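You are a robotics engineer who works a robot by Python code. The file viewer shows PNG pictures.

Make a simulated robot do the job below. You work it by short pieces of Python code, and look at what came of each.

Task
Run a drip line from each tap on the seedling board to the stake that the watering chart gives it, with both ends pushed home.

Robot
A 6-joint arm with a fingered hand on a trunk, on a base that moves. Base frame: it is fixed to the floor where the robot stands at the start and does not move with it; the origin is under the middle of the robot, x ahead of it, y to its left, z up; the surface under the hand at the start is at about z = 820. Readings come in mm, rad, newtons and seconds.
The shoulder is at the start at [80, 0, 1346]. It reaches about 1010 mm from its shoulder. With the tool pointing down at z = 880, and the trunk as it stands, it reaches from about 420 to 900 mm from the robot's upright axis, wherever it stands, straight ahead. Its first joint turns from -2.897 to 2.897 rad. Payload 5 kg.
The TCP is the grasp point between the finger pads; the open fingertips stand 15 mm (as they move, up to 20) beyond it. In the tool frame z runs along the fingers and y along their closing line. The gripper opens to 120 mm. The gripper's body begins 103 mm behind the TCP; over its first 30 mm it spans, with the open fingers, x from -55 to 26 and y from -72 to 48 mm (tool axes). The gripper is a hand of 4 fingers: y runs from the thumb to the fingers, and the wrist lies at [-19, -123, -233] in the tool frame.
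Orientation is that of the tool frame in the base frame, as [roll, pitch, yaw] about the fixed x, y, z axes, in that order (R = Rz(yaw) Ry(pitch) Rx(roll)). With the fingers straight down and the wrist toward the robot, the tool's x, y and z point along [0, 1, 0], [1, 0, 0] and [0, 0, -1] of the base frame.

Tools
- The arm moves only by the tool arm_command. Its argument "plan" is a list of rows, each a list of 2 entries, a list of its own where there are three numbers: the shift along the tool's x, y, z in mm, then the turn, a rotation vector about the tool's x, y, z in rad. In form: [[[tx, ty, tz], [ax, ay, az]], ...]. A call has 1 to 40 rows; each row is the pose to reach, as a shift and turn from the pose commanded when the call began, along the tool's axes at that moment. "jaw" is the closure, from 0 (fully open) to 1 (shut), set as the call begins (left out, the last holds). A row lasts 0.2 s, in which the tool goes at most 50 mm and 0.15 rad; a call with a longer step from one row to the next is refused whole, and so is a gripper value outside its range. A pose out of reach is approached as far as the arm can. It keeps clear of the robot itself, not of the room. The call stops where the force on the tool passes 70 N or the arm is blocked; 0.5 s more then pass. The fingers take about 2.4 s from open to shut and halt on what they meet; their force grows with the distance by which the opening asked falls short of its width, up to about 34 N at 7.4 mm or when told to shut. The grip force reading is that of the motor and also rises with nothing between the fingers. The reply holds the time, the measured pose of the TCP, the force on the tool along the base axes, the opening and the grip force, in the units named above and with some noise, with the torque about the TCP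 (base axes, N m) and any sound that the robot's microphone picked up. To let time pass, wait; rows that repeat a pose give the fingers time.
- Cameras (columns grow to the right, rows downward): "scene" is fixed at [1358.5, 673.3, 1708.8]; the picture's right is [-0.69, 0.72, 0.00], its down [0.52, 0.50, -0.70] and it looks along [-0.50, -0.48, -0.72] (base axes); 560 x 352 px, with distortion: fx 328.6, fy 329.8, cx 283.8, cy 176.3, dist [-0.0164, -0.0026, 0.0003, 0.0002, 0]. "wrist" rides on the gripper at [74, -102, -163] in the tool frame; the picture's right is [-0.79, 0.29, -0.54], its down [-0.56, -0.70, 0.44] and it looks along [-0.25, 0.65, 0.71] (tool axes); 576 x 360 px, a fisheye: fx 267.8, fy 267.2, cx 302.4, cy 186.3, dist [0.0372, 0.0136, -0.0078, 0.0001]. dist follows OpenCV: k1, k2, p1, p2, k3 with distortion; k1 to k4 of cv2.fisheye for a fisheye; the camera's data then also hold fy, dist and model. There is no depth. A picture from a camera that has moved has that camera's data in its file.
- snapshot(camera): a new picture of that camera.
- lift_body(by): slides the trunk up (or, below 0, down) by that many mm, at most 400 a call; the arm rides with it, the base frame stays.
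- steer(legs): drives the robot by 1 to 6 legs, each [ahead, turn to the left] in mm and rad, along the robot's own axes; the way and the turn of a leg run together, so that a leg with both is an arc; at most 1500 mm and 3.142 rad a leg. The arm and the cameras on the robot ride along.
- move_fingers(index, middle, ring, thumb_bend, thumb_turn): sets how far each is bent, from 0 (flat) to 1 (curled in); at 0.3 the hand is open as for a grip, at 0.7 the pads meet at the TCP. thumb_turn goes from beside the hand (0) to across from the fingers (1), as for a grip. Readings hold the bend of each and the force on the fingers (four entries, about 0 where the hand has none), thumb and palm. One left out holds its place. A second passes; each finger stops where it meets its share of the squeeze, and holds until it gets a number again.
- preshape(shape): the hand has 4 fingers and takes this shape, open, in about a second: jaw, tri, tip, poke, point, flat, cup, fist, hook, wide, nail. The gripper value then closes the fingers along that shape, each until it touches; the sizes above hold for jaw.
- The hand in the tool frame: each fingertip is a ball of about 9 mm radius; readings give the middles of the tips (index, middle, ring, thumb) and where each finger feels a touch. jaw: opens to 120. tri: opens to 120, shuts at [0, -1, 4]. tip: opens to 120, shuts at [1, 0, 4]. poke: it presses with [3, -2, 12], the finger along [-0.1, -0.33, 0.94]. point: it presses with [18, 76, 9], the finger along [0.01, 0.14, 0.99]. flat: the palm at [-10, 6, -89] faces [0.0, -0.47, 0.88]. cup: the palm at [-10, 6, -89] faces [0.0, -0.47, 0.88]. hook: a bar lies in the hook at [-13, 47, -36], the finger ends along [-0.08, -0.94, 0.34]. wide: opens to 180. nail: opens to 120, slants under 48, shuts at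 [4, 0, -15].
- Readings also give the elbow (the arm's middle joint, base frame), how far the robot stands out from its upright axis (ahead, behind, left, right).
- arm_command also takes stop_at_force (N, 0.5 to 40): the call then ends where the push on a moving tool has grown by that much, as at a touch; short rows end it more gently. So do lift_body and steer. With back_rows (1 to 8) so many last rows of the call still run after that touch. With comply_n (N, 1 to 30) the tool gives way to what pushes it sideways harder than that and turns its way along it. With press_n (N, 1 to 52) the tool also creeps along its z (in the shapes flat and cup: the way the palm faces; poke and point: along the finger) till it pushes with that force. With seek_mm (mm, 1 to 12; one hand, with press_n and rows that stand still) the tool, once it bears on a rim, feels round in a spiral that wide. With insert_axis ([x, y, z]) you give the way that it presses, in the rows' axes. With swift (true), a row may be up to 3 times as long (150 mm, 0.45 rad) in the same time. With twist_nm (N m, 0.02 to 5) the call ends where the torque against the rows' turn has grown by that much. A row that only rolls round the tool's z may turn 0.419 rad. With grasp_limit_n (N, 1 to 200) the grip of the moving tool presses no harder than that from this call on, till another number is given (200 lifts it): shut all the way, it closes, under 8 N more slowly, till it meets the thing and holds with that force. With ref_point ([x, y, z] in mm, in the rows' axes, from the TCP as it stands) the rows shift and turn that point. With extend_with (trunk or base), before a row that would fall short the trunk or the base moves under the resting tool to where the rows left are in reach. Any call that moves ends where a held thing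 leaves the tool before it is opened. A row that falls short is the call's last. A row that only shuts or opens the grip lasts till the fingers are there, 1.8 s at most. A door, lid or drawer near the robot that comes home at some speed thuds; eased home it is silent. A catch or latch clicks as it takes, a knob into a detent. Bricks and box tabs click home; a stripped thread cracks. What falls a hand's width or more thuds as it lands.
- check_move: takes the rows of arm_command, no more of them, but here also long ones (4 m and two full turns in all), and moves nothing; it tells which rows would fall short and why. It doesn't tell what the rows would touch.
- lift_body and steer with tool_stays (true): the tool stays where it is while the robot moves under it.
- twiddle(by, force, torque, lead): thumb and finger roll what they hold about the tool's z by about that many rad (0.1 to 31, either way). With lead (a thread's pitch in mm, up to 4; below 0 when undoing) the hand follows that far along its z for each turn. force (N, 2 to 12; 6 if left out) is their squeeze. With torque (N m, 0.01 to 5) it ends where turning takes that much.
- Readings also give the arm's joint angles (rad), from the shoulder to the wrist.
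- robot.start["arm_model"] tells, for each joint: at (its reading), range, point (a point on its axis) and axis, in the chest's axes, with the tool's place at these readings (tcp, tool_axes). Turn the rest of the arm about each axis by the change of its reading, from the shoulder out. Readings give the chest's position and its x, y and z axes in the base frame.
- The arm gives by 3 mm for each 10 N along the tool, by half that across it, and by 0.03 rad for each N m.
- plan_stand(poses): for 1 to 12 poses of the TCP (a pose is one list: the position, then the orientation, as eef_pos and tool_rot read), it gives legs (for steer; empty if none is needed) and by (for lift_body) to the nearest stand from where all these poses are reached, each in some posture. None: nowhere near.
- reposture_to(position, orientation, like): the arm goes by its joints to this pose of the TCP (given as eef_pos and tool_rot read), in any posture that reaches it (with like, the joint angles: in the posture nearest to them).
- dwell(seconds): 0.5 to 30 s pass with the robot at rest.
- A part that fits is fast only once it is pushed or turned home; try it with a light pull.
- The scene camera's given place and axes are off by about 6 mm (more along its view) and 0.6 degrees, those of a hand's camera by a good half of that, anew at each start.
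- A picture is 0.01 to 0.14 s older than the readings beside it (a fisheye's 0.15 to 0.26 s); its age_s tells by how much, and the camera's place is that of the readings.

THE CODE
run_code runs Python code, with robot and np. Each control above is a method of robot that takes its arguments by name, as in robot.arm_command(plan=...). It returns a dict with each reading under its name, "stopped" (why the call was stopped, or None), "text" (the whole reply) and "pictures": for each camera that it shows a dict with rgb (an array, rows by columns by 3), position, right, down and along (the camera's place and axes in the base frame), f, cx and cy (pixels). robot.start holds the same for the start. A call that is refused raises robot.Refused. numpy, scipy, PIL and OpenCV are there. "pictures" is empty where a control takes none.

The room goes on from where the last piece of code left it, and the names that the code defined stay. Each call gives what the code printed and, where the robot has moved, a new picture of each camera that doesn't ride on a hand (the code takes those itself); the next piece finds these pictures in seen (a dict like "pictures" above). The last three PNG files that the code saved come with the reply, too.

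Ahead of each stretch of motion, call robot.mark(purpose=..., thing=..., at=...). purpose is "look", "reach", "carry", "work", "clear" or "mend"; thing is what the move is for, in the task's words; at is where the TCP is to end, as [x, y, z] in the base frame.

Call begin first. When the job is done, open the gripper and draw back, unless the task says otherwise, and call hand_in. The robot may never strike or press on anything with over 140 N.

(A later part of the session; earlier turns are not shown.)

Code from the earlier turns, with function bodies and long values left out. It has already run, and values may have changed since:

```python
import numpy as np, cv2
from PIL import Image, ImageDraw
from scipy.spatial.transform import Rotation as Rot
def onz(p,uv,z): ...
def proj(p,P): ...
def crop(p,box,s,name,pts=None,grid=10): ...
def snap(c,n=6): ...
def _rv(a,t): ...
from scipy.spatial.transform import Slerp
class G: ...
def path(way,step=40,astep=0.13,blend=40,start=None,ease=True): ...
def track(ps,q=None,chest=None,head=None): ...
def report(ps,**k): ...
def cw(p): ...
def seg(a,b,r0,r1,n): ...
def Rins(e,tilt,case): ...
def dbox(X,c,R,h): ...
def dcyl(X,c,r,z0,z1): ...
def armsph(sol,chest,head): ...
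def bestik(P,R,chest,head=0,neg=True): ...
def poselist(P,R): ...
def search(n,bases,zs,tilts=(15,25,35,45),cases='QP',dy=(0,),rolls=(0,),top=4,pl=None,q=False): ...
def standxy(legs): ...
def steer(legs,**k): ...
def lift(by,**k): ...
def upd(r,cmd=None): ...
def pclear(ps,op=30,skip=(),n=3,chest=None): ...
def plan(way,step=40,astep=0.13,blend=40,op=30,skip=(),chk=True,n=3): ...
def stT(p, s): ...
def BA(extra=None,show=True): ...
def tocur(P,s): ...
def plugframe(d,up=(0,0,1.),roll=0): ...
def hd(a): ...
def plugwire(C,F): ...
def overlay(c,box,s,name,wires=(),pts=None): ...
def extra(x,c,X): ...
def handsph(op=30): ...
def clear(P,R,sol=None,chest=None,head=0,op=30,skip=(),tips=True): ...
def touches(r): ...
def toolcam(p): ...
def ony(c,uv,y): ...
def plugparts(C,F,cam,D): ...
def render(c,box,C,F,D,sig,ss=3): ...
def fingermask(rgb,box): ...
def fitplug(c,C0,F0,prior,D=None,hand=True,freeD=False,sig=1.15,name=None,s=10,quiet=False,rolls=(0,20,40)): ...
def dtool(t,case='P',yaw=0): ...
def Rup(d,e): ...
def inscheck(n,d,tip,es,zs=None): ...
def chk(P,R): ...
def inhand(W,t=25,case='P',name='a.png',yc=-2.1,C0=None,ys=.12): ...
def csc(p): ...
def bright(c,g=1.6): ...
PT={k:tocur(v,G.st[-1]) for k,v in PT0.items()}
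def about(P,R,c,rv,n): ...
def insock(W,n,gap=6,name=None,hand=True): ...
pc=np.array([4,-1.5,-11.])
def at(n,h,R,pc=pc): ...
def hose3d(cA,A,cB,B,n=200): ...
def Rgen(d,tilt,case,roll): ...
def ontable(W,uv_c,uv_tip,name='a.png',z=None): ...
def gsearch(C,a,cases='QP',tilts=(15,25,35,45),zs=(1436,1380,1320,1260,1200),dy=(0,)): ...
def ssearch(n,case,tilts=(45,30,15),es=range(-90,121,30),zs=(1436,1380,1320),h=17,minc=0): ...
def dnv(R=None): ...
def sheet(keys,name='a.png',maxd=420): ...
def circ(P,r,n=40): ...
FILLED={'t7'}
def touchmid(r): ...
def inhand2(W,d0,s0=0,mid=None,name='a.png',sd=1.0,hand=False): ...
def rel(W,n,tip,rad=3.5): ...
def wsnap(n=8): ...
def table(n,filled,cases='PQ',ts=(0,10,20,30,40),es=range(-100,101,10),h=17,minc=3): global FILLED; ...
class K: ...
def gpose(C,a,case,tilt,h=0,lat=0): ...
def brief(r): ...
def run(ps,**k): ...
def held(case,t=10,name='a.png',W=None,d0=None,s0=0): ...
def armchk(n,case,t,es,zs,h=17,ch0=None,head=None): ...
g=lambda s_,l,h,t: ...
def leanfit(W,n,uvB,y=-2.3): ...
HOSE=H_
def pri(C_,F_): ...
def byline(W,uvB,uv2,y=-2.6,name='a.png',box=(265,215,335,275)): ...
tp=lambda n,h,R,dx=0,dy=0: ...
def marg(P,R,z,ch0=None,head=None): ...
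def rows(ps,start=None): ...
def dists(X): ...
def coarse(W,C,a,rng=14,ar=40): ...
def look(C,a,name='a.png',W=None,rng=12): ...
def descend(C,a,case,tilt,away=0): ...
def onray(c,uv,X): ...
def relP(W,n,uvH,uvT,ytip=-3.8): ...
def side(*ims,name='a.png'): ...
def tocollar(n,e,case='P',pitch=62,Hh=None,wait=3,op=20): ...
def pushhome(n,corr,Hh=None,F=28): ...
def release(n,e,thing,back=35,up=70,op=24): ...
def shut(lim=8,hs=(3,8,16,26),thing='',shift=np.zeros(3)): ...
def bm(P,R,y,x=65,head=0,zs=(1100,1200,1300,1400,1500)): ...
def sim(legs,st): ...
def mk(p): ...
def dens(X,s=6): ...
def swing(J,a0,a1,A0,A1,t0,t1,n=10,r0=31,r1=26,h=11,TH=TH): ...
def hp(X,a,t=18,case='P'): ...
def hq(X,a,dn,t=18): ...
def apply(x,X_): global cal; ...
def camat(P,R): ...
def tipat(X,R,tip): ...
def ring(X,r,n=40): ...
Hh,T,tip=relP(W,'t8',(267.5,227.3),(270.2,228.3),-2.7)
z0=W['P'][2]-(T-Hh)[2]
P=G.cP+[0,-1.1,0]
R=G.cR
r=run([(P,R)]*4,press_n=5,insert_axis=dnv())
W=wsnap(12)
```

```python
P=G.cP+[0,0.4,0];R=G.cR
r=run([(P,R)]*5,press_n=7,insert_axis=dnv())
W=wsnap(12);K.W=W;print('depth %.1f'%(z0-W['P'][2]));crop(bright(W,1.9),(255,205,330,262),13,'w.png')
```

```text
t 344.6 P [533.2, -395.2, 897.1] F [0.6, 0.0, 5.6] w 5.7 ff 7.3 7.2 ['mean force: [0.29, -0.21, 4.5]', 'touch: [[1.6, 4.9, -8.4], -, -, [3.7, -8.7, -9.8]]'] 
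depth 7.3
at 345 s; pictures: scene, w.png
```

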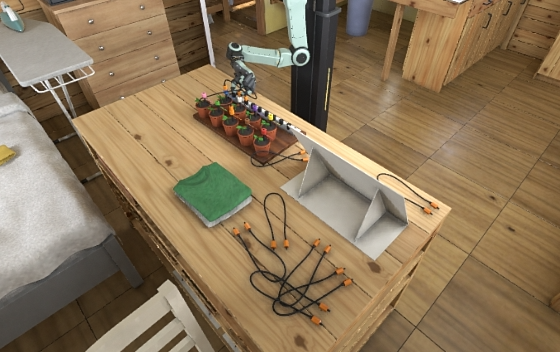

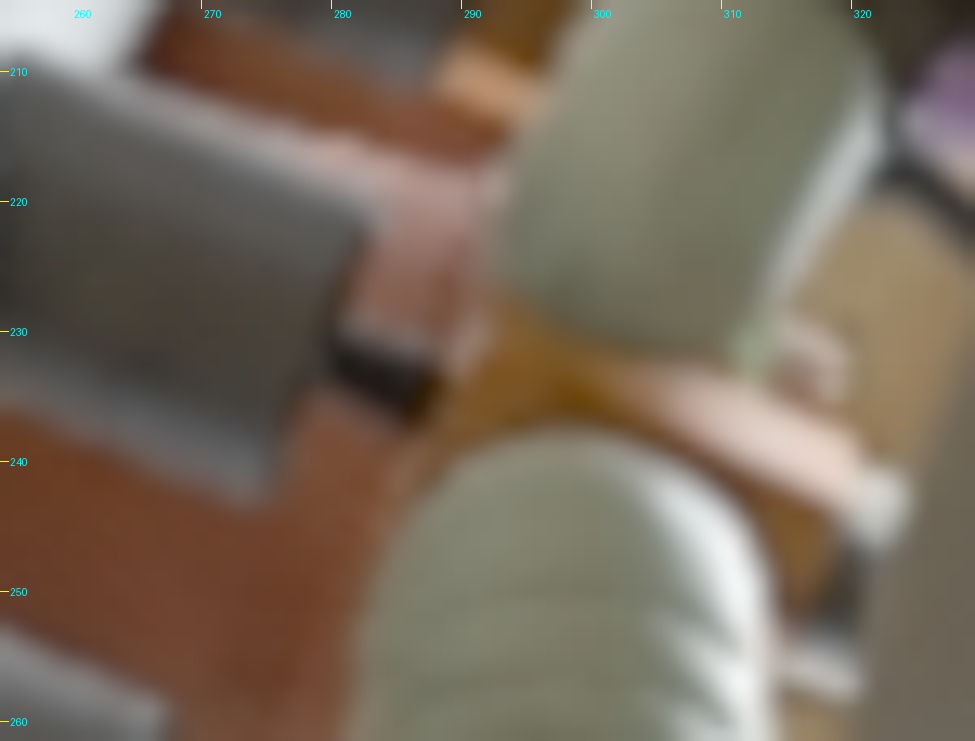

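```python
c=cw(W);Hc=onray(c,(279,232),Hh);print(Hc,Hh)
overlay(cw(bright(W,1.9)),(262,212,330,262),14,'a.png',[plugwire(Hc+[0,0,17.2],plugframe([0,0,-1.],up=(1,0,0))),ring(Hc,8.8)])
print(pc)
```

```text
[ 525.73 -402.87  880.5 ] [ 523.93 -401.48  880.98]
[  4.   -1.5 -11. ]
at 345 s; pictures: a.png
```

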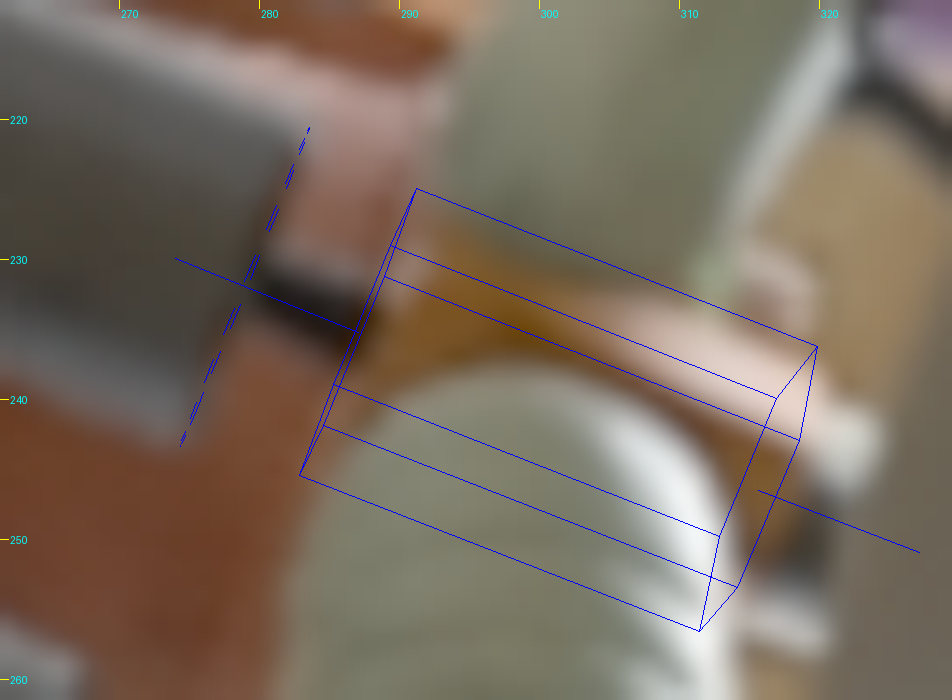

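```python
r=run([(G.cP,G.cR)]*5,press_n=9,insert_axis=dnv())
W=wsnap(12);K.W=W;c=cw(W);print(proj(c,Hc));crop(bright(W,1.9),(255,205,330,262),13,'w.png')
```

```text
t 346.0 P [531.9, -395.9, 892.8] F [0.5, 0.1, 5.8] w 5.7 ff 7.4 7.1 ['mean force: [0.09, 0.1, 5.26]', 'touch: [[3.3, 5.1, -8.8], -, -, [2.3, -8.4, -9.8]]'] 
[283.03 234.07]
at 346 s; pictures: scene, w.png
```

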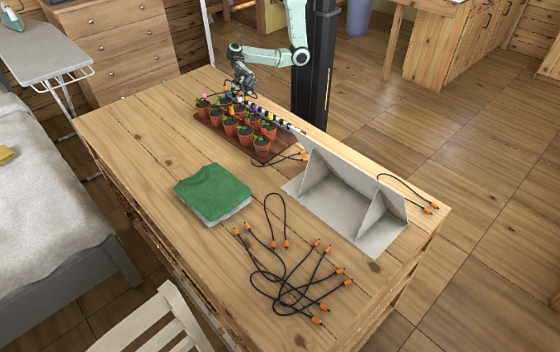

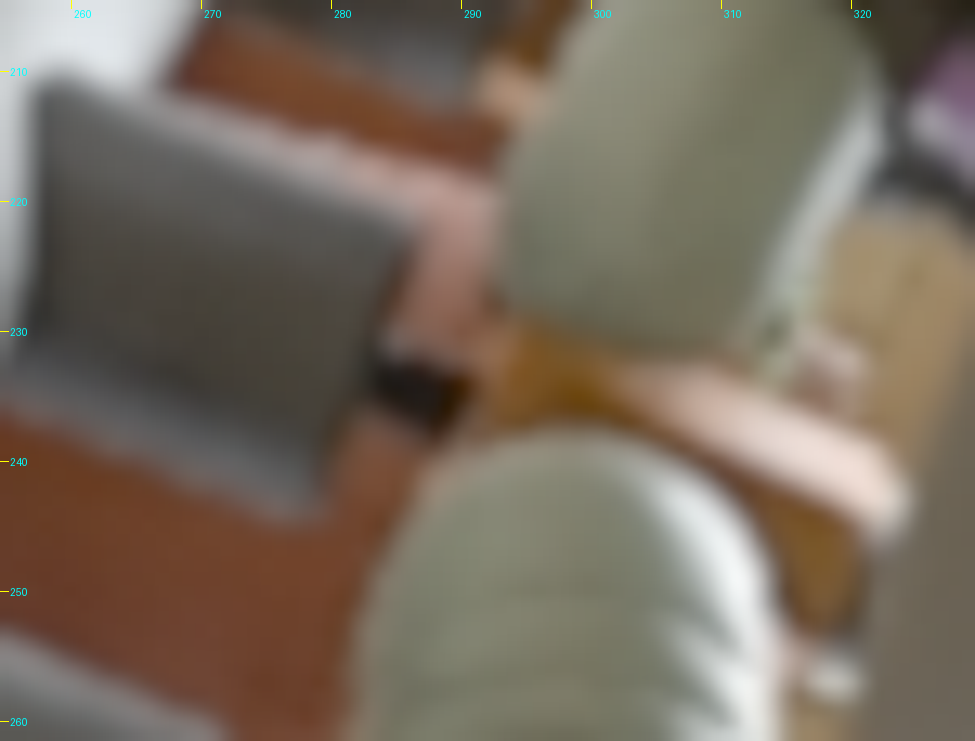

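```python
Hh=np.array([525.2,-402.5,880.8])
e_=tocollar('t8',22,Hh=Hh)
```

```text
rows 10 margin -0.10 maxdq 0.16 elbow zmin 932 qend [ 0.28  0.08  0.    2.17  0.96 -2.11 -1.84]
  clear [(4.1, 't9', 'hand', 0), (9.3, 't7', 'hand', 5), (11.6, 'h_D', 'hand', 7)]
Traceback (most recent call last):
  File "code222", line 2, in <module>
    e_=tocollar('t8',22,Hh=Hh)
  File "code173", line 7, in tocollar
    ps.append(ps[-1]);ok=report(ps);pclear(ps,op,('leaf',n));assert ok
                                                                    ^^
AssertionError
at 346 s; pictures: none, as the robot has not moved
```

```python
for n in('t8','t9'):
  for e in(22,32,42):
    for p in(20,50,56,62):
        R=Rins(e,p,'P');P=PT[n]+[0,0,30]-R@pc
        print(n,e,p,[marg(P,R,z) for z in(1341,1380,1420,1460,1500)],clear(P,R,op=20,skip=('leaf',n))[0])
```

```text
t8 22 20 [0.3, 0.27, 0.15, 0.04, -0.07] (11.7, 't7', 'hand')
t8 22 50 [0.04, 0.11, 0.18, 0.25, 0.32] (10.0, 't7', 'hand')
t8 22 56 [-0.02, 0.04, 0.12, 0.19, 0.27] (9.5, 't7', 'hand')
t8 22 62 [-0.09, -0.02, 0.06, 0.14, 0.22] (9.0, 't7', 'hand')
t8 32 20 [0.14, 0.16, 0.12, 0.0, -0.11] (16.2, 't7', 'hand')
t8 32 50 [-0.07, -0.02, 0.05, 0.11, 0.18] (15.6, 't7', 'hand')
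t8 32 56 [-0.13, -0.07, -0.0, 0.07, 0.15] (15.2, 't7', 'hand')
t8 32 62 [-0.19, -0.12, -0.05, 0.02, 0.1] (14.7, 't7', 'hand')
t8 42 20 [-0.0, 0.02, 0.04, -0.04, -0.11] (20.0, 'labels', 'hand')
t8 42 50 [-0.19, -0.13, -0.07, -0.01, 0.06] (19.6, 't7', 'hand')
t8 42 56 [-0.23, -0.18, -0.11, -0.04, 0.04] (19.4, 't7', 'hand')
t8 42 62 [-0.29, -0.22, -0.15, -0.08, 0.0] (19.1, 't7', 'hand')
t9 22 20 [0.18, 0.21, 0.13, 0.01, -0.1] (27.5, 't8', 'hand')
t9 22 50 [-0.04, 0.02, 0.09, 0.15, 0.22] (28.9, 't8', 'hand')
t9 22 56 [-0.1, -0.04, 0.03, 0.11, 0.18] (29.1, 't8', 'hand')
t9 22 62 [-0.16, -0.09, -0.02, 0.06, 0.14] (29.1, 't8', 'hand')
t9 32 20 [0.04, 0.06, 0.09, -0.03, -0.13] (30.0, 't8', 'hand')
t9 32 50 [-0.15, -0.1, -0.04, 0.03, 0.1] (30.7, 't8', 'hand')
t9 32 56 [-0.2, -0.14, -0.08, -0.01, 0.07] (30.6, 't8', 'hand')
t9 32 62 [-0.26, -0.19, -0.12, -0.05, 0.03] (30.5, 't8', 'hand')
t9 42 20 [-0.1, -0.08, -0.05, -0.08, -0.07] (32.4, 't8', 'hand')
t9 42 50 [-0.26, -0.21, -0.15, -0.08, -0.01] (32.4, 't8', 'hand')
t9 42 56 [-0.3, -0.25, -0.18, -0.11, -0.04] (32.4, 't8', 'hand')
t9 42 62 [-0.35, -0.29, -0.22, -0.14, -0.06] (32.2, 't8', 'hand')
at 346 s; pictures: none, as the robot has not moved
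```

```python
for e in(12,15,18):
    for p in(54,58,62):
        R=Rins(e,p,'P');print(e,p,[(marg(Hh+[0,0,h]-R@pc,R,1341.5),clear(Hh+[0,0,h]-R@pc,R,op=op,skip=('leaf','t8'))[:2]) for h,op in((34,20),(26,8))])
```

```text
12 54 [(0.11, [(6.2, 't7', 'hand'), (6.6, 'h_D', 'hand')]), (0.12, [(6.0, 't7', 'hand'), (7.7, 'h_D', 'hand')])]
12 58 [(0.06, [(6.1, 't7', 'hand'), (6.3, 'h_D', 'hand')]), (0.07, [(5.7, 't7', 'hand'), (7.4, 'h_D', 'hand')])]
12 62 [(0.0, [(5.9, 'h_D', 'hand'), (5.9, 't7', 'hand')]), (0.02, [(5.4, 't7', 'hand'), (6.4, 'h_D', 'hand')])]
15 54 [(0.07, [(7.6, 't7', 'hand'), (8.5, 'h_D', 'hand')]), (0.09, [(7.4, 't7', 'hand'), (9.1, 'h_D', 'hand')])]
15 58 [(0.02, [(7.5, 't7', 'hand'), (8.1, 'h_D', 'hand')]), (0.04, [(7.0, 't7', 'hand'), (8.7, 'h_D', 'hand')])]
15 62 [(-0.03, [(7.3, 't7', 'hand'), (7.7, 'h_D', 'hand')]), (-0.01, [(6.7, 't7', 'hand'), (7.9, 'h_D', 'hand')])]
18 54 [(0.04, [(9.2, 't7', 'hand'), (10.3, 'h_D', 'hand')]), (0.05, [(8.8, 't7', 'hand'), (10.5, 'h_D', 'hand')])]
18 58 [(-0.01, [(9.0, 't7', 'hand'), (9.9, 'h_D', 'hand')]), (0.0, [(8.5, 't7', 'hand'), (10.1, 'h_D', 'hand')])]
18 62 [(-0.06, [(8.7, 't7', 'hand'), (9.5, 'h_D', 'hand')]), (-0.04, [(8.1, 't7', 'hand'), (9.1, 'h_D', 'hand')])]
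at 346 s; pictures: none, as the robot has not moved
```

```python
e_=tocollar('t8',12,pitch=57,Hh=Hh)
```

```text
rows 9 margin 0.07 maxdq 0.19 elbow zmin 932 qend [ 0.31 -0.02  0.    2.26  0.91 -1.94 -1.81]
  clear [(4.1, 't9', 'hand', 0), (5.6, 't7', 'hand', 6), (6.4, 'h_D', 'hand', 7)]
t 349.2 P [536.3, -399.6, 907.9] F [-0.5, 0.4, 0.5] w 21.2 ff 0.0 0.0 [] 
pc-hole [ 1.2 -1.1 33.9]
at 349 s; pictures: scene, a.png
```

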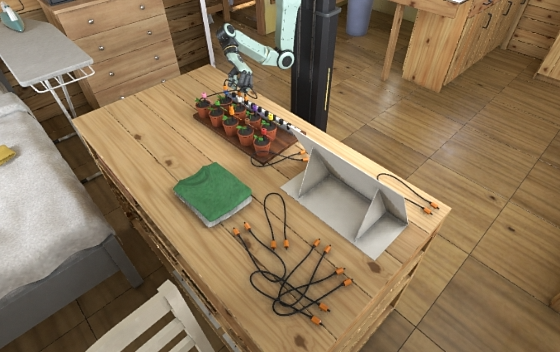

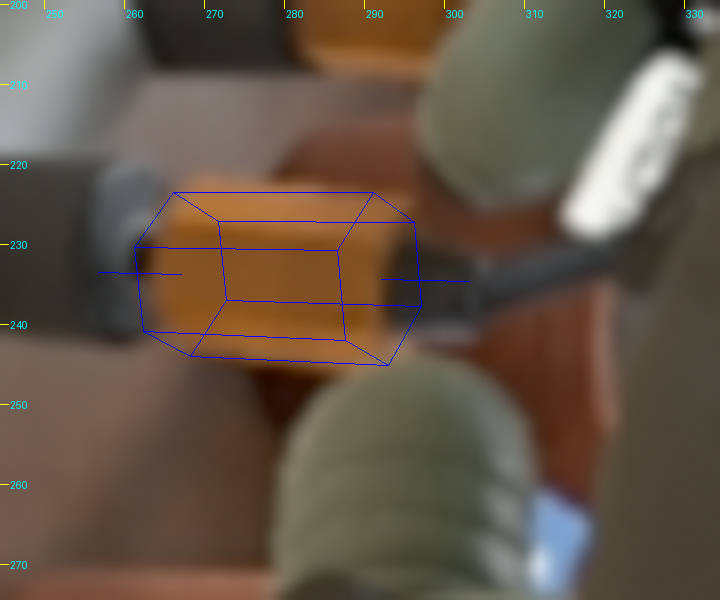

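```python
r=pushhome('t8',np.array([-1.0,0.3,0]),Hh);print(r['text'][:200])
```

```text
t 350.0 P [534.9, -399.7, 907.8] F [-0.6, 1.0, 0.4] w 8.1 ff 1.6 0.3 ['touch: [[10.4, 5.8, -4.8], -, -, -]'] 
t 352.3 P [533.1, -397.8, 890.8] F [-3.2, 3.5, 19.5] w 8.5 ff 29.2 31.3 ['mean force: [-0.86, 1.9, 16.15]', 'touch: [[2.8, 6.2, -8.8], -, -, [0.7, -8.0, -11.7]]', 'heard: snap'] 
pc-hole [-2.   2.2 16.3] SNAP
time_s: 352.3
eef_pos: [533.1, -397.8, 890.8]
tool_rot: [-3.138, 0.581, -2.927]
ft_force: [-3.2, 3.5, 19.5]
mean force: [-0.86, 1.9, 16.15]
torque: [-0.05, 0.13, -0.01]
grip_width: 8.5
gripper_force:
at 352 s; pictures: scene, a.png
```

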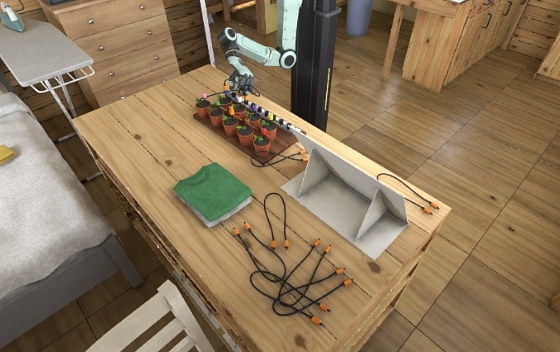

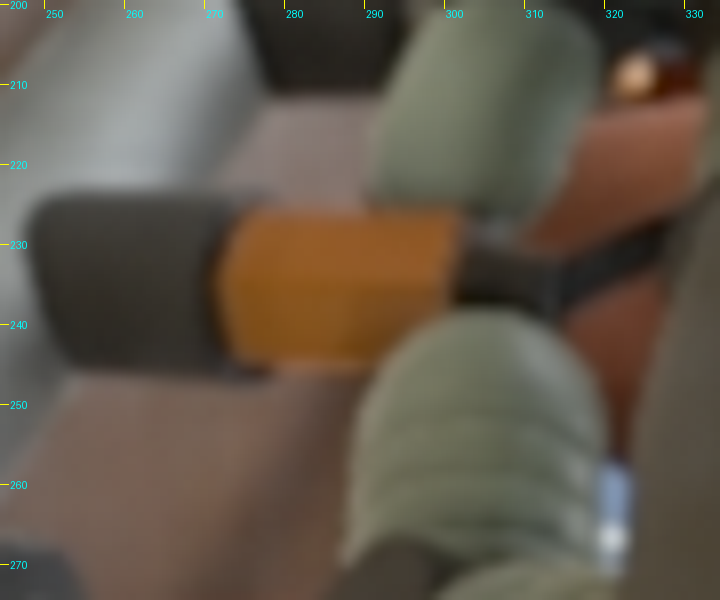

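```python
def release(n,e,thing,back=35,up=70,op=24,pitch=45):
    FILLED.add(n);R=G.cR;P=G.P.copy();b=-hd(e);c0=P+R@pc;sl=Slerp([0,1],Rot.from_matrix([R,Rins(e,pitch,'P')]))
    ps=[(P+[0,0,z],R) for z in(-3,1,3,4)]
    for u,z,t in((.15,8,0),(.5,16,.25),(.85,up*.5,.55),(1,up*.8,.85),(1,up,1)):
        Rr=sl(t).as_matrix();ps.append((c0+b*back*u+[0,0,z]-Rr@pc,Rr))
    robot.mark(purpose='clear',thing=thing,at=ps[-1][0].round().tolist())
    assert report(ps);return run(ps,jaw=1-op/120)
r=release('t8',12,'plug in tap 8',op=22,up=90)
W=wsnap(10);S=snap('scene',16)
Image.fromarray(np.clip(bright(W,1.3)['rgb'],0,255).astype(np.uint8)).resize((1152,720),Image.LANCZOS).save('w.png');crop(bright(S,1.4),(190,70,290,145),11,'s.png')
```

```text
rows 9 margin 0.05 maxdq 0.09 elbow zmin 932 qend [ 0.45 -0.09  0.    2.5   1.1  -1.96 -1.83]
t 354.6 P [500.0, -403.8, 981.0] F [-0.8, 0.0, 0.1] w 22.9 ff 0.1 0.1 []
at 355 s; pictures: scene, w.png, s.png
```

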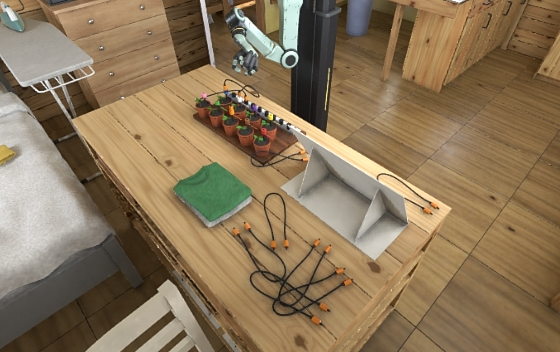

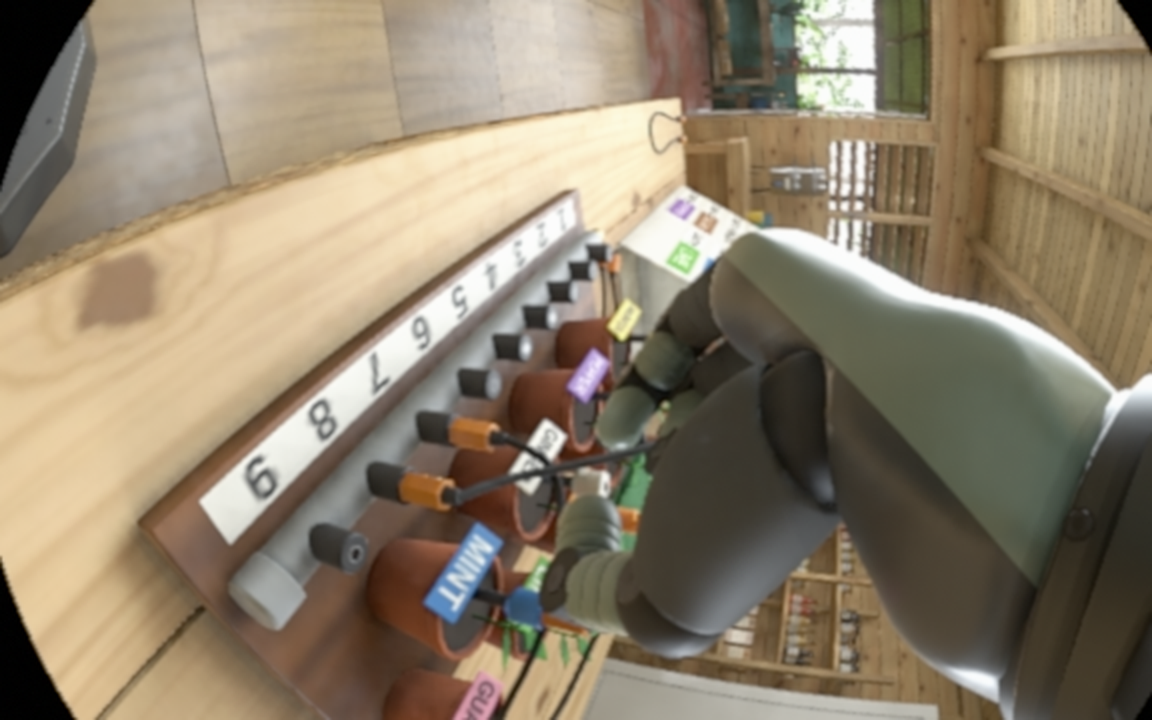

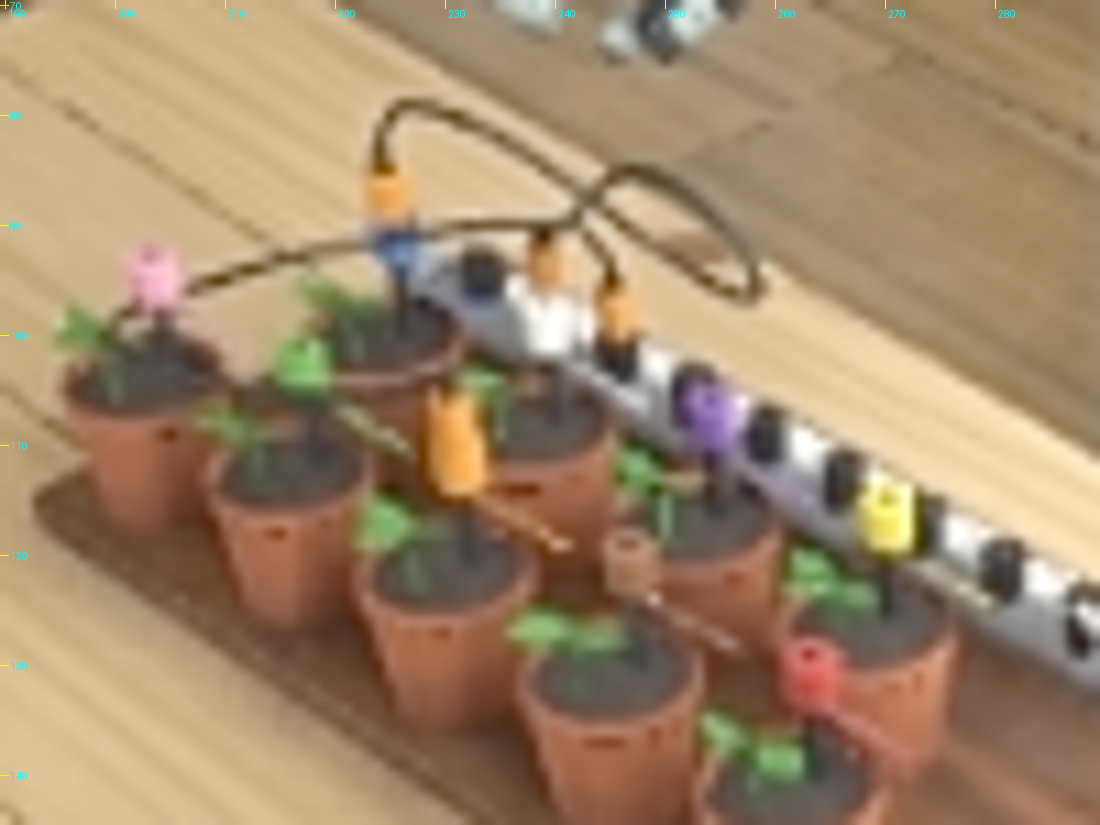

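```python
HOSE['C']=dens(np.array([[525,-402,912],[552,-368,955],[572,-330,998],[585,-290,1010],[598,-245,1000],[606,-232,985],[604,-270,985],[600,-330,1005],[597,-385,1018],[596,-405,1000],[595,-410,978]],float))
def Rpeg(phi,lam=0):
    y=hd(phi);z=np.array([0,0,-1.]);x=np.cross(y,z);R=np.array([x,y,z]).T
    return R@_rv(np.array([1.,0,0]),-np.radians(lam))
print((Rpeg(0,10)@np.array([-19,-123,-233.])).round())
PG=np.array([18,75,0.])
_hs=handsph
def handpoint(op=0):
    S=seg((18,75,0),(8,33,-93),9,13,8)
    S+=seg((0,-20,-40),(1,-48,-70),10,13,4)+seg((1,-48,-70),(0,-42,-104),14,19,5)+seg((0,-42,-104),(-5,-45,-125),19,22,2)
    for x in(-14,-36): S+=seg((x,40,-44),(x,36,-95),11,13,5)+seg((x,40,-44),(x+2,5,-38),11,9,4)
    for x in(5,-17,-40): S+=seg((x,25,-103),(x*.7-5,-45,-148),20,22,5)
    S+=seg((-19,-66,-157),(-19,-123,-233),36,40,4)+seg((15,-80,-175),(78,-112,-172),8,8,6)+[[78,-112,-172,20]]
    return np.array(S,float)
handsph=handpoint
def peg(X,phi,lam,h=9): R=Rpeg(phi,lam);return (np.r_[X[:2],820.5+h]-R@PG,R)
for X in((845,115),(805,20),(805,-100),(815,-250),(845,-400),(850,-550)):
    for phi,lam in((55,10),(55,0),(65,5),(55,-15),(30,-15),(0,-15)):
        P,R=peg(X,phi,lam);s=bestik(P,R,G.chest,G.head)
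        print(X,phi,lam,[marg(P,R,z) for z in(1290,1341)],clear(P,R,s,G.chest,G.head,skip=('leaf',))[:2])
handsph=_hs
```

```text
[-162.  -19.  208.]
(845, 115) 55 10 [0.44, -9] [(7.1, 'shirt', 'hand'), (22.4, 'table', 'hand')]
(845, 115) 55 0 [-9, -9] [(12.7, 'shirt', 'hand'), (38.5, 'table', 'hand')]
(845, 115) 65 5 [-9, -9] [(5.5, 'shirt', 'hand'), (31.1, 'table', 'hand')]
(845, 115) 55 -15 [-9, -9] [(20.1, 'shirt', 'hand'), (33.5, 'chart', 'cam')]
(845, 115) 30 -15 [-9, -9] [(-10.6, 'chart', 'cam'), (25.6, 'shirt', 'hand')]
(845, 115) 0 -15 [-9, -9] [(-25.8, 'chart', 'hand'), (31.4, 'shirt', 'hand')]
(805, 20) 55 10 [0.9, 0.87] [(-16.5, 'h_C', 'arm'), (4.9, 'pots', 'hand')]
(805, 20) 55 0 [0.74, 0.78] [(10.9, 'pots', 'hand'), (20.9, 'h_C', 'arm')]
(805, 20) 65 5 [0.79, 0.65] [(8.3, 'h_C', 'arm'), (28.9, 'shirt', 'hand')]
(805, 20) 55 -15 [0.58, 0.41] [(34.7, 'pots', 'hand'), (36.3, 'shirt', 'hand')]
(805, 20) 30 -15 [0.55, 0.68] [(17.0, 'pots', 'hand'), (33.1, 'red', 'hand')]
(805, 20) 0 -15 [0.49, 0.62] [(15.9, 'chart', 'cam'), (27.8, 'pots', 'hand')]
(805, -100) 55 10 [0.74, 0.86] [(-21.5, 'h_C', 'arm'), (5.7, 'orange', 'cam')]
(805, -100) 55 0 [0.59, 0.71] [(-0.0, 'h_C', 'arm'), (20.6, 'pots', 'hand')]
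(805, -100) 65 5 [0.62, 0.74] [(-10.7, 'h_C', 'arm'), (-4.3, 'orange', 'cam')]
(805, -100) 55 -15 [0.41, 0.54] [(33.1, 'h_C', 'arm'), (34.1, 'pots', 'hand')]
(805, -100) 30 -15 [0.39, 0.51] [(7.3, 'pots', 'hand'), (23.8, 'brown', 'hand')]
(805, -100) 0 -15 [0.33, 0.45] [(7.6, 'pots', 'hand'), (23.6, 'red', 'hand')]
(815, -250) 55 10 [0.59, 0.7] [(9.7, 'h_D', 'hand'), (10.1, 'pots', 'hand')]
(815, -250) 55 0 [0.46, 0.58] [(9.8, 'h_C', 'arm'), (18.5, 'pots', 'hand')]
(815, -250) 65 5 [0.48, 0.58] [(19.7, 'h_C', 'arm'), (31.1, 'table', 'hand')]
(815, -250) 55 -15 [0.3, 0.42] [(17.3, 'h_C', 'arm'), (41.9, 'table', 'hand')]
(815, -250) 30 -15 [0.3, 0.42] [(12.9, 'h_C', 'arm'), (26.6, 'pots', 'hand')]
(815, -250) 0 -15 [0.27, 0.39] [(-2.9, 'pots', 'hand'), (11.2, 'orange', 'hand')]
(845, -400) 55 10 [0.52, 0.62] [(22.4, 'table', 'hand'), (51.2, 'board', 'hand')]
(845, -400) 55 0 [0.43, 0.54] [(38.5, 'table', 'hand'), (58.1, 'pink', 'cam')]
(845, -400) 65 5 [0.45, 0.54] [(31.1, 'table', 'hand'), (76.5, 'board', 'hand')]
(845, -400) 55 -15 [0.32, 0.44] [(41.9, 'table', 'hand'), (73.9, 'pots', 'hand')]
(845, -400) 30 -15 [0.31, 0.43] [(39.6, 'pots', 'hand'), (41.9, 'table', 'hand')]
(845, -400) 0 -15 [0.29, 0.42] [(15.9, 'h_D', 'hand'), (29.9, 'h_C', 'arm')]
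(850, -550) 55 10 [0.5, 0.15] [(22.4, 'table', 'hand'), (114.9, 'board', 'hand')]
(850, -550) 55 0 [0.46, 0.37] [(38.5, 'table', 'hand'), (115.3, 'board', 'hand')]
(850, -550) 65 5 [-9, -9] [(31.1, 'table', 'hand'), (115.5, 'board', 'hand')]
(850, -550) 55 -15 [0.39, 0.39] [(41.9, 'table', 'hand'), (115.5, 'board', 'hand')]
(850, -550) 30 -15 [0.34, 0.46] [(41.9, 'table', 'hand'), (114.9, 'board', 'hand')]
(850, -550) 0 -15 [0.33, 0.45] [(41.9, 'table', 'hand'), (82.4, 'board', 'hand')]
at 355 s; pictures: none, as the robot has not moved
```

```python
handsph=handpoint
Ps,Rs=peg((840,122),52,8)
way=[(np.array([520,-350,1110.]),Rins(0,55,'P')),(np.array([690,-110,1130.]),Rpeg(62,-5)),(Ps+[0,0,130],Rs)]
ps=plan(way,step=45,astep=.14,blend=70,skip=('leaf',),n=4)
print(marg(Ps,Rs,1281),marg(Ps+[0,0,130],Rs,1341))
ch=np.r_[G.chest[:2],1281];s=bestik(Ps,Rs,ch,G.head);print(clear(Ps,Rs,s,ch,G.head,skip=('leaf',))[:5])
```

```text
rows 17 margin -0.24 maxdq 0.28 elbow zmin 933 qend [-0.57  0.9   0.    0.9   0.28 -1.07 -0.39]
would fall short: row 2, 3, 4, 5, 6, 7, 8, 9, 10, 11 (row 2: joint 3, 5 at its end (1 is at the shoulder); short by 34.0 mm and 0.07 rad; another posture of the arm reaches the last pose; with extend_with the robot looks for a place from which the rows are in reach)
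0.51 0.7
[(12.3, 'shirt', 'hand'), (25.9, 'table', 'hand'), (40.4, 'h_C', 'arm'), (47.5, 'red', 'hand'), (57.2, 'pots', 'hand')]
at 355 s; pictures: scene
```

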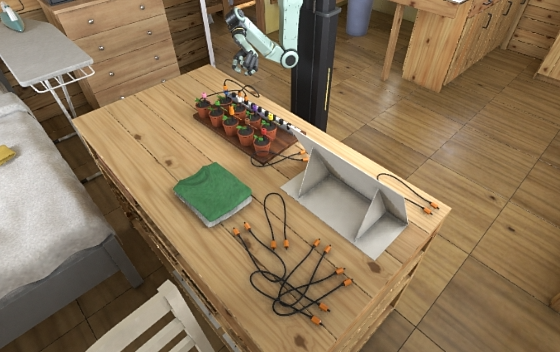

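```python
import itertools,io,contextlib
def score(way,op=24,skip=('leaf',),step=45,astep=.14,blend=60):
    ps=path(way,step,astep,blend);o=track(ps)
    if any(s is None for s in o): return -9,-99,None
    m=min(s[1] for s in o)
    with contextlib.redirect_stdout(io.StringIO()): b=pclear(ps,op,skip)
    return round(float(m),2),b[0],ps
handsph=_hs
for w1 in(((545,-400,1050),5,38),((550,-420,1045),0,35),((560,-380,1060),0,35)):
  for w2 in(((680,-290,1090),-10,48),((700,-250,1090),-15,58),((690,-300,1090),0,40)):
    way=[(np.array(w1[0],float),Rins(w1[1],w1[2],'P')),(np.array(w2[0],float),Rins(w2[1],w2[2],'P')),(Ps+[0,0,130],Rs)]
    print(w1,w2,score(way)[:2])
```

```text
((545, -400, 1050), 5, 38) ((680, -290, 1090), -10, 48) (0.01, (45.4, 'h_C', 'hand', 3))
((545, -400, 1050), 5, 38) ((700, -250, 1090), -15, 58) (0.01, (44.4, 'h_C', 'hand', 3))
((545, -400, 1050), 5, 38) ((690, -300, 1090), 0, 40) (0.01, (43.9, 'h_C', 'hand', 3))
((550, -420, 1045), 0, 35) ((680, -290, 1090), -10, 48) (-0.01, (41.9, 'h_C', 'hand', 3))
((550, -420, 1045), 0, 35) ((700, -250, 1090), -15, 58) (-0.01, (39.6, 'h_C', 'hand', 3))
((550, -420, 1045), 0, 35) ((690, -300, 1090), 0, 40) (0.0, (41.3, 'h_C', 'hand', 3))
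((560, -380, 1060), 0, 35) ((680, -290, 1090), -10, 48) (-0.03, (49.1, 'h_C', 'hand', 3))
((560, -380, 1060), 0, 35) ((700, -250, 1090), -15, 58) (-0.03, (49.1, 'h_C', 'hand', 3))
((560, -380, 1060), 0, 35) ((690, -300, 1090), 0, 40) (-0.02, (47.5, 'h_C', 'hand', 3))
at 355 s; pictures: none, as the robot has not moved
```

```python
res=[]
for w1 in(((555,-415,1022),10,42),((565,-430,1025),12,40),((570,-420,1030),8,42),((560,-440,1020),15,40),((575,-410,1035),10,45)):
  for w2 in(((690,-330,1070),0,45),((720,-300,1070),-10,55),((680,-290,1075),-5,50)):
    way=[(np.array(w1[0],float),Rins(w1[1],w1[2],'P')),(np.array(w2[0],float),Rins(w2[1],w2[2],'P')),(Ps+[0,0,130],Rs)]
    m,b,ps=score(way);res.append((m,b,way,ps));print(w1,w2,m,b)
```

```text
((555, -415, 1022), 10, 42) ((690, -330, 1070), 0, 45) 0.06 (23.0, 'h_C', 'hand', 2)
((555, -415, 1022), 10, 42) ((720, -300, 1070), -10, 55) 0.06 (21.9, 'h_C', 'hand', 2)
((555, -415, 1022), 10, 42) ((680, -290, 1075), -5, 50) 0.06 (23.9, 'h_C', 'hand', 3)
((565, -430, 1025), 12, 40) ((690, -330, 1070), 0, 45) 0.05 (23.3, 'h_C', 'hand', 2)
((565, -430, 1025), 12, 40) ((720, -300, 1070), -10, 55) 0.05 (21.6, 'h_C', 'hand', 2)
((565, -430, 1025), 12, 40) ((680, -290, 1075), -5, 50) 0.05 (25.5, 'h_C', 'hand', 3)
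((570, -420, 1030), 8, 42) ((690, -330, 1070), 0, 45) 0.06 (22.5, 'h_C', 'hand', 2)
((570, -420, 1030), 8, 42) ((720, -300, 1070), -10, 55) 0.06 (21.1, 'h_C', 'hand', 2)
((570, -420, 1030), 8, 42) ((680, -290, 1075), -5, 50) 0.06 (26.4, 'h_C', 'hand', 2)
((560, -440, 1020), 15, 40) ((690, -330, 1070), 0, 45) 0.04 (17.6, 'h_C', 'hand', 3)
((560, -440, 1020), 15, 40) ((720, -300, 1070), -10, 55) 0.04 (15.3, 'h_C', 'hand', 3)
((560, -440, 1020), 15, 40) ((680, -290, 1075), -5, 50) 0.04 (23.5, 'h_C', 'hand', 3)
((575, -410, 1035), 10, 45) ((690, -330, 1070), 0, 45) 0.05 (24.5, 'h_C', 'hand', 2)
((575, -410, 1035), 10, 45) ((720, -300, 1070), -10, 55) 0.05 (23.7, 'h_C', 'hand', 2)
((575, -410, 1035), 10, 45) ((680, -290, 1075), -5, 50) 0.05 (28.6, 'h_C', 'hand', 2)
at 355 s; pictures: none, as the robot has not moved
```

```python
ps=plan(res[8][2],step=45,astep=.14,blend=60,op=24,skip=('leaf',))
robot.mark(purpose='reach',thing='drip line behind the chart (its loop)',at=Ps.round().tolist())
r=run(ps)
r=upd(robot.preshape(shape='point'));print(r['fingertips'])
r=lift(-60)
handsph=handpoint
W=wsnap(8);S=snap('scene',10)
Image.fromarray(np.clip(W['rgb'],0,255).astype(np.uint8)).resize((1152,720),Image.LANCZOS).save('w.png');crop(bright(S,1.2),(200,90,320,210),8,'s.png')
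```

```text
rows 16 margin 0.06 maxdq 0.23 elbow zmin 933 qend [-0.57  0.9   0.    0.9   0.28 -1.07 -0.39]
  clear [(26.4, 'h_C', 'hand', 2), (59.4, 'chart', 'hand', 15), (59.6, 'blue', 'hand', 2)]
t 358.4 P [808.7, 52.9, 950.1] F [0.2, -0.5, 0.3] w 22.9 ff 0.0 0.0 [] 
[[17.7, 77.2, 0.4], [-12.0, -9.4, -62.0], [-33.2, -12.1, -72.1], [22.5, 38.5, -32.4]]
t 361.3 P [810.3, 53.7, 889.3] F [-0.5, 0.0, -0.3] w 0.0 ff 0.0 0.1 [] 
[67.0, -440.5, 1281.3]
at 361 s; pictures: scene, w.png, s.png
```

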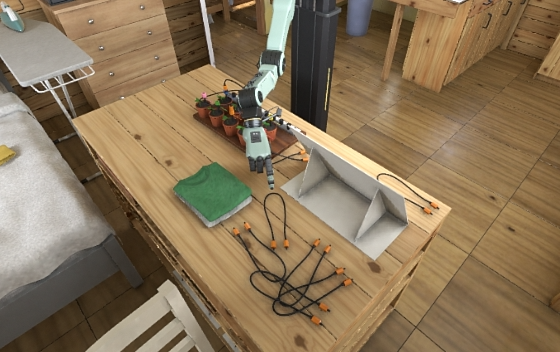

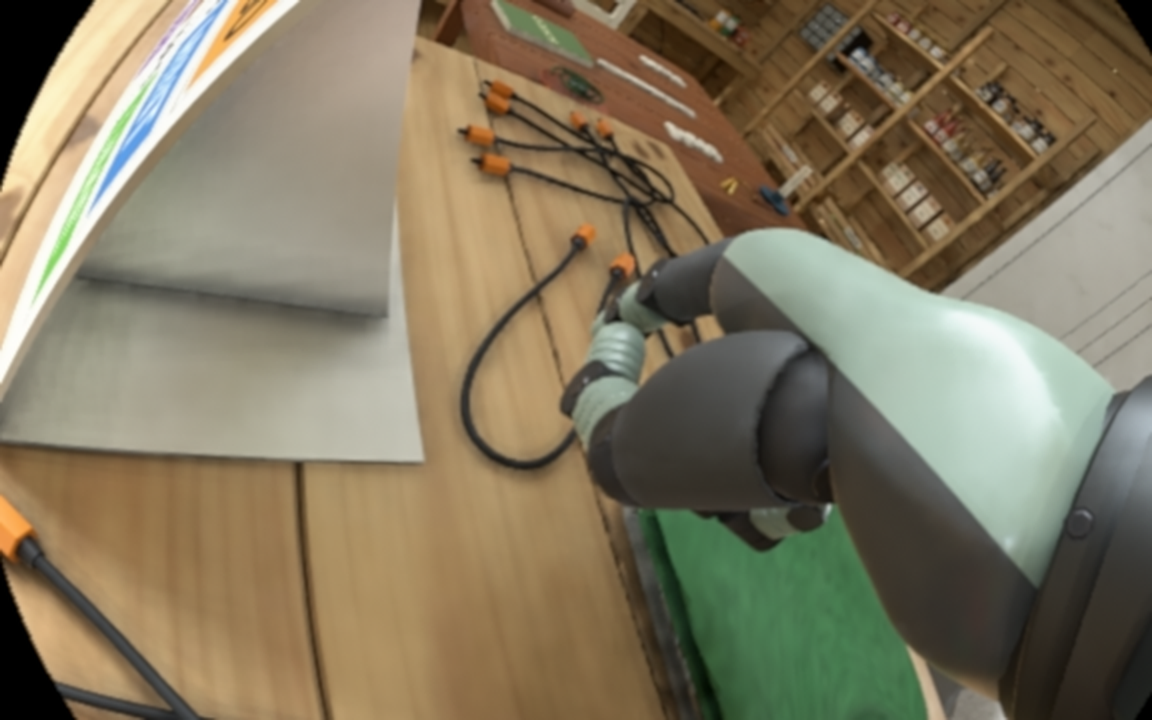

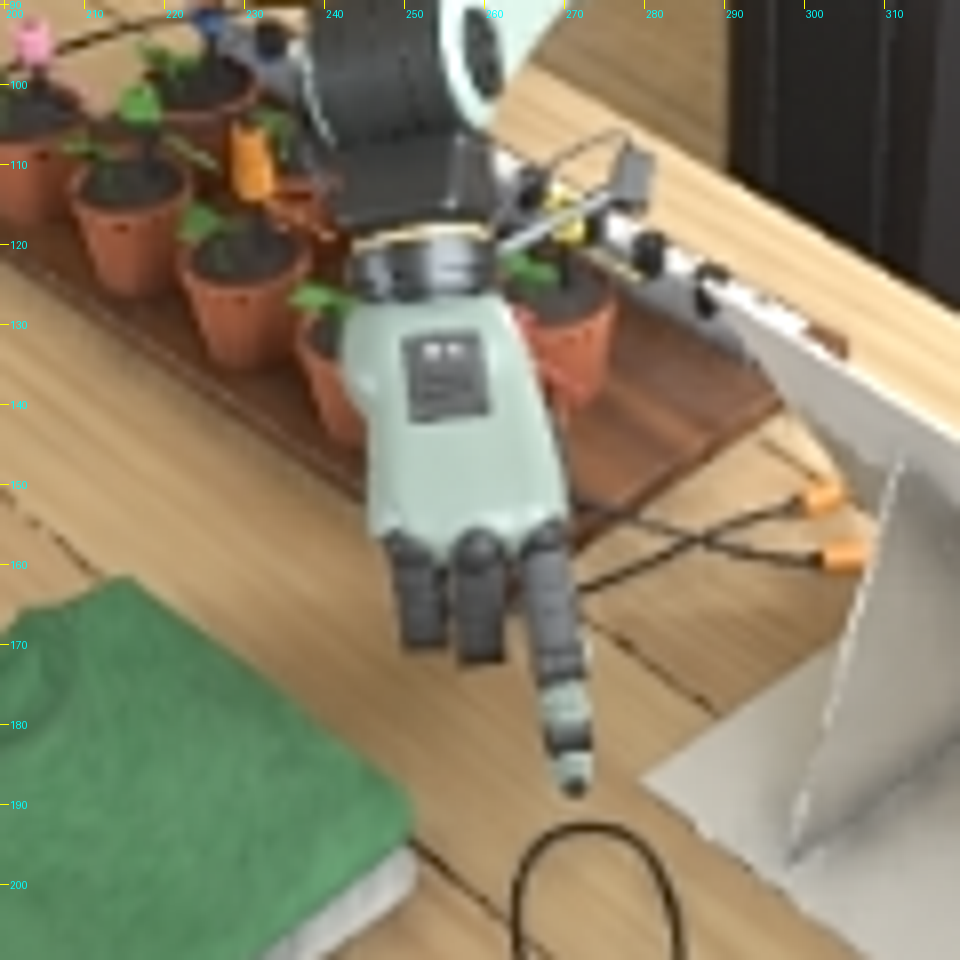

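```python
c=cw(W)
print([onz(c,u,823)[:2].round().tolist() for u in((287,124),(262,153),(240,177),(232,200),(240,222),(262,233),(280,226),(287,217))])
print('chart corner',onz(c,(211,231),822).round(),'shirt',[onz(c,u,822).round().tolist() for u in((312,255),(322,300),(337,350))])
PG=np.array([17.7,77.2,.4])
def handpoint(op=0):
    S=seg((18,77,0),(8,33,-93),9,13,8)
    S+=seg((22,38,-32),(22,10,-28),9,11,3)+seg((22,10,-28),(15,-30,-55),11,14,4)+seg((15,-30,-55),(0,-42,-104),15,19,5)+seg((0,-42,-104),(-5,-45,-125),19,22,2)
    for x in(-14,-36): S+=seg((x,40,-44),(x,36,-95),11,13,5)+seg((x,40,-44),(x+2,5,-38),11,9,4)
    for x in(5,-17,-40): S+=seg((x,25,-103),(x*.7-5,-45,-148),20,22,5)
    S+=seg((-19,-66,-157),(-19,-123,-233),36,40,4)+seg((15,-80,-175),(78,-112,-172),8,8,6)+[[78,-112,-172,20]]
    return np.array(S,float)
handsph=handpoint
drag=[peg((842,118),52,8),peg((840,88),53,5),peg((812,40),55,-3),peg((806,-30),55,-14),peg((810,-170),58,-16),peg((835,-300),55,-15),peg((848,-450),45,-12),peg((850,-550),35,-10)]
ps=path(drag[1:],25,.1,30,start=drag[0]);print(len(ps))
o=track([drag[0]]+ps);print(min(s[1] for s in o));pclear([drag[0]]+ps,0,('leaf',),6);
```

```text
[[930.0, 272.0], [863.0, 202.0], [821.0, 161.0], [804.0, 131.0], [807.0, 106.0], [829.0, 93.0], [854.0, 99.0], [868.0, 110.0]]
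chart corner [775.  98. 822.] shirt [[885.0, 62.0, 822.0], [875.0, 11.0, 822.0], [870.0, -44.0, 822.0]]
28
0.29656190074744093
  clear [(-8.3, 'h_C', 'arm', 15), (12.1, 'shirt', 'hand', 0), (15.2, 'pots', 'hand', 5), (22.2, 'table', 'hand', 0), (31.8, 'blue', 'arm', 16), (32.9, 'red', 'cam', 2)]
at 361 s; pictures: none, as the robot has not moved
```

```python
P0,R0=peg((843,119),52,8)
robot.mark(purpose='reach',thing='drip line behind the chart (its loop)',at=P0.round().tolist())
r=run([(P0+[0,0,z],R0) for z in(40,18,8)])
r=run([(P0+[0,0,z],R0) for z in(4,1,-2,-5,-8)],stop_at_force=3)
dz=(G.P-P0)[2];print('dz',dz)
W=wsnap(6);crop(W,(200,120,360,260),6,'w.png')
```

```text
t 362.3 P [808.3, 47.2, 825.8] F [0.7, 0.5, 0.1] w 0.0 ff 0.0 0.0 [] 
t 363.9 P [809.1, 47.4, 816.8] F [0.2, 0.5, 2.1] w 0.0 ff 1.2 0.0 ['touch: [[18.3, 74.0, 7.3], -, -, -]'] stopped in row 5: the force on the tool changed by as much as was aske
dz -2.3519438333796643
at 364 s; pictures: scene, w.png
```

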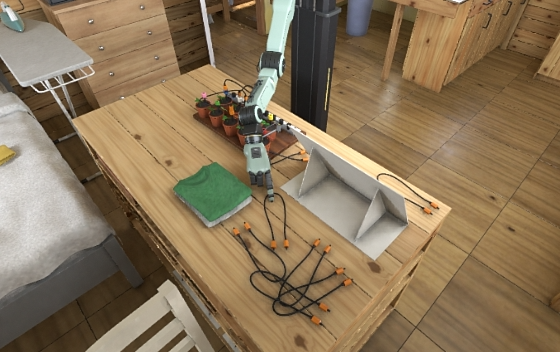

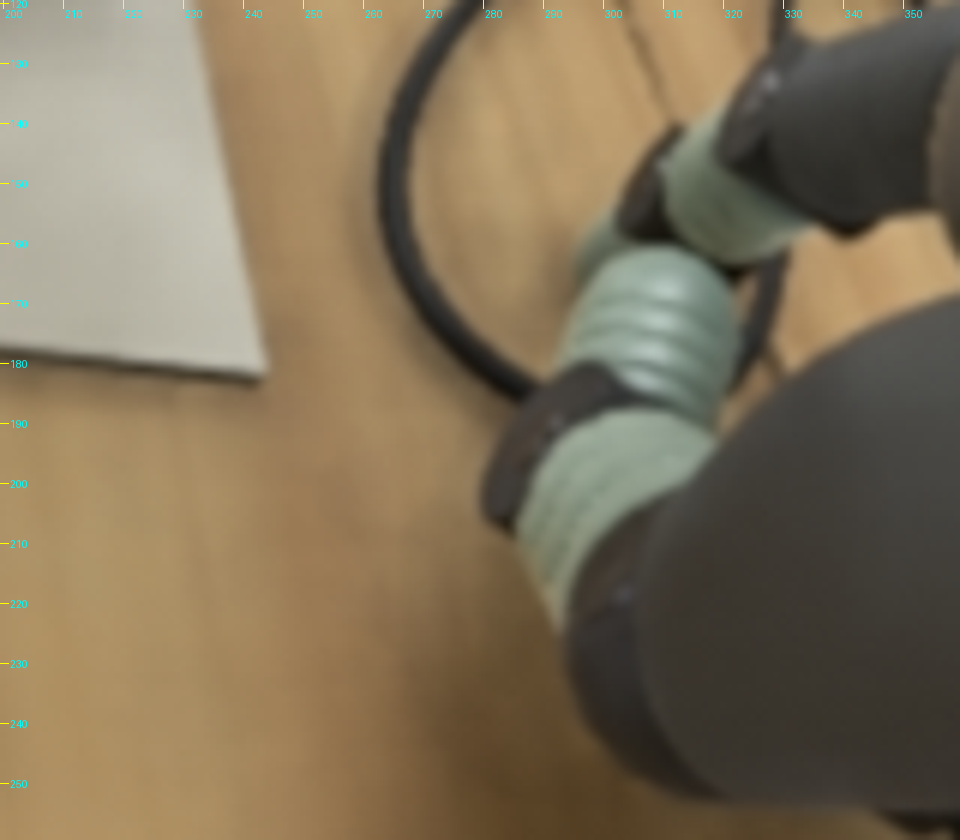

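```python
hh=9+dz+.3
drag=[peg((851,100),53,7,hh),peg((840,76),54,3,hh),peg((812,35),55,-4,hh),peg((806,-40),55,-13,hh)]
ps=path(drag,14,.06,15);report(ps)
robot.mark(purpose='work',thing='drip line behind the chart (draw it out by its loop)',at=peg((850,-550),35,-10)[0].round().tolist())
r=run(ps,press_n=2,insert_axis=dnv())
W=wsnap(6);S=snap('scene',8);print(G.P+G.R@PG)
Image.fromarray(np.clip(W['rgb'],0,255).astype(np.uint8)).resize((1152,720),Image.LANCZOS).save('w.png');crop(bright(S,1.2),(200,120,320,260),7,'s.png')
```

```text
rows 14 margin 0.49 maxdq 0.07 elbow zmin 1033 qend [-0.42  0.83  0.    1.04  0.21 -1.51 -0.52]
t 367.2 P [777.6, -110.9, 845.2] F [-0.6, 0.2, 1.2] w 115.3 ff 1.1 0.0 ['touch: [[13.8, 80.7, 6.6], -, -, -]'] 
[806.09 -38.16 828.37]
at 367 s; pictures: scene, w.png, s.png
```

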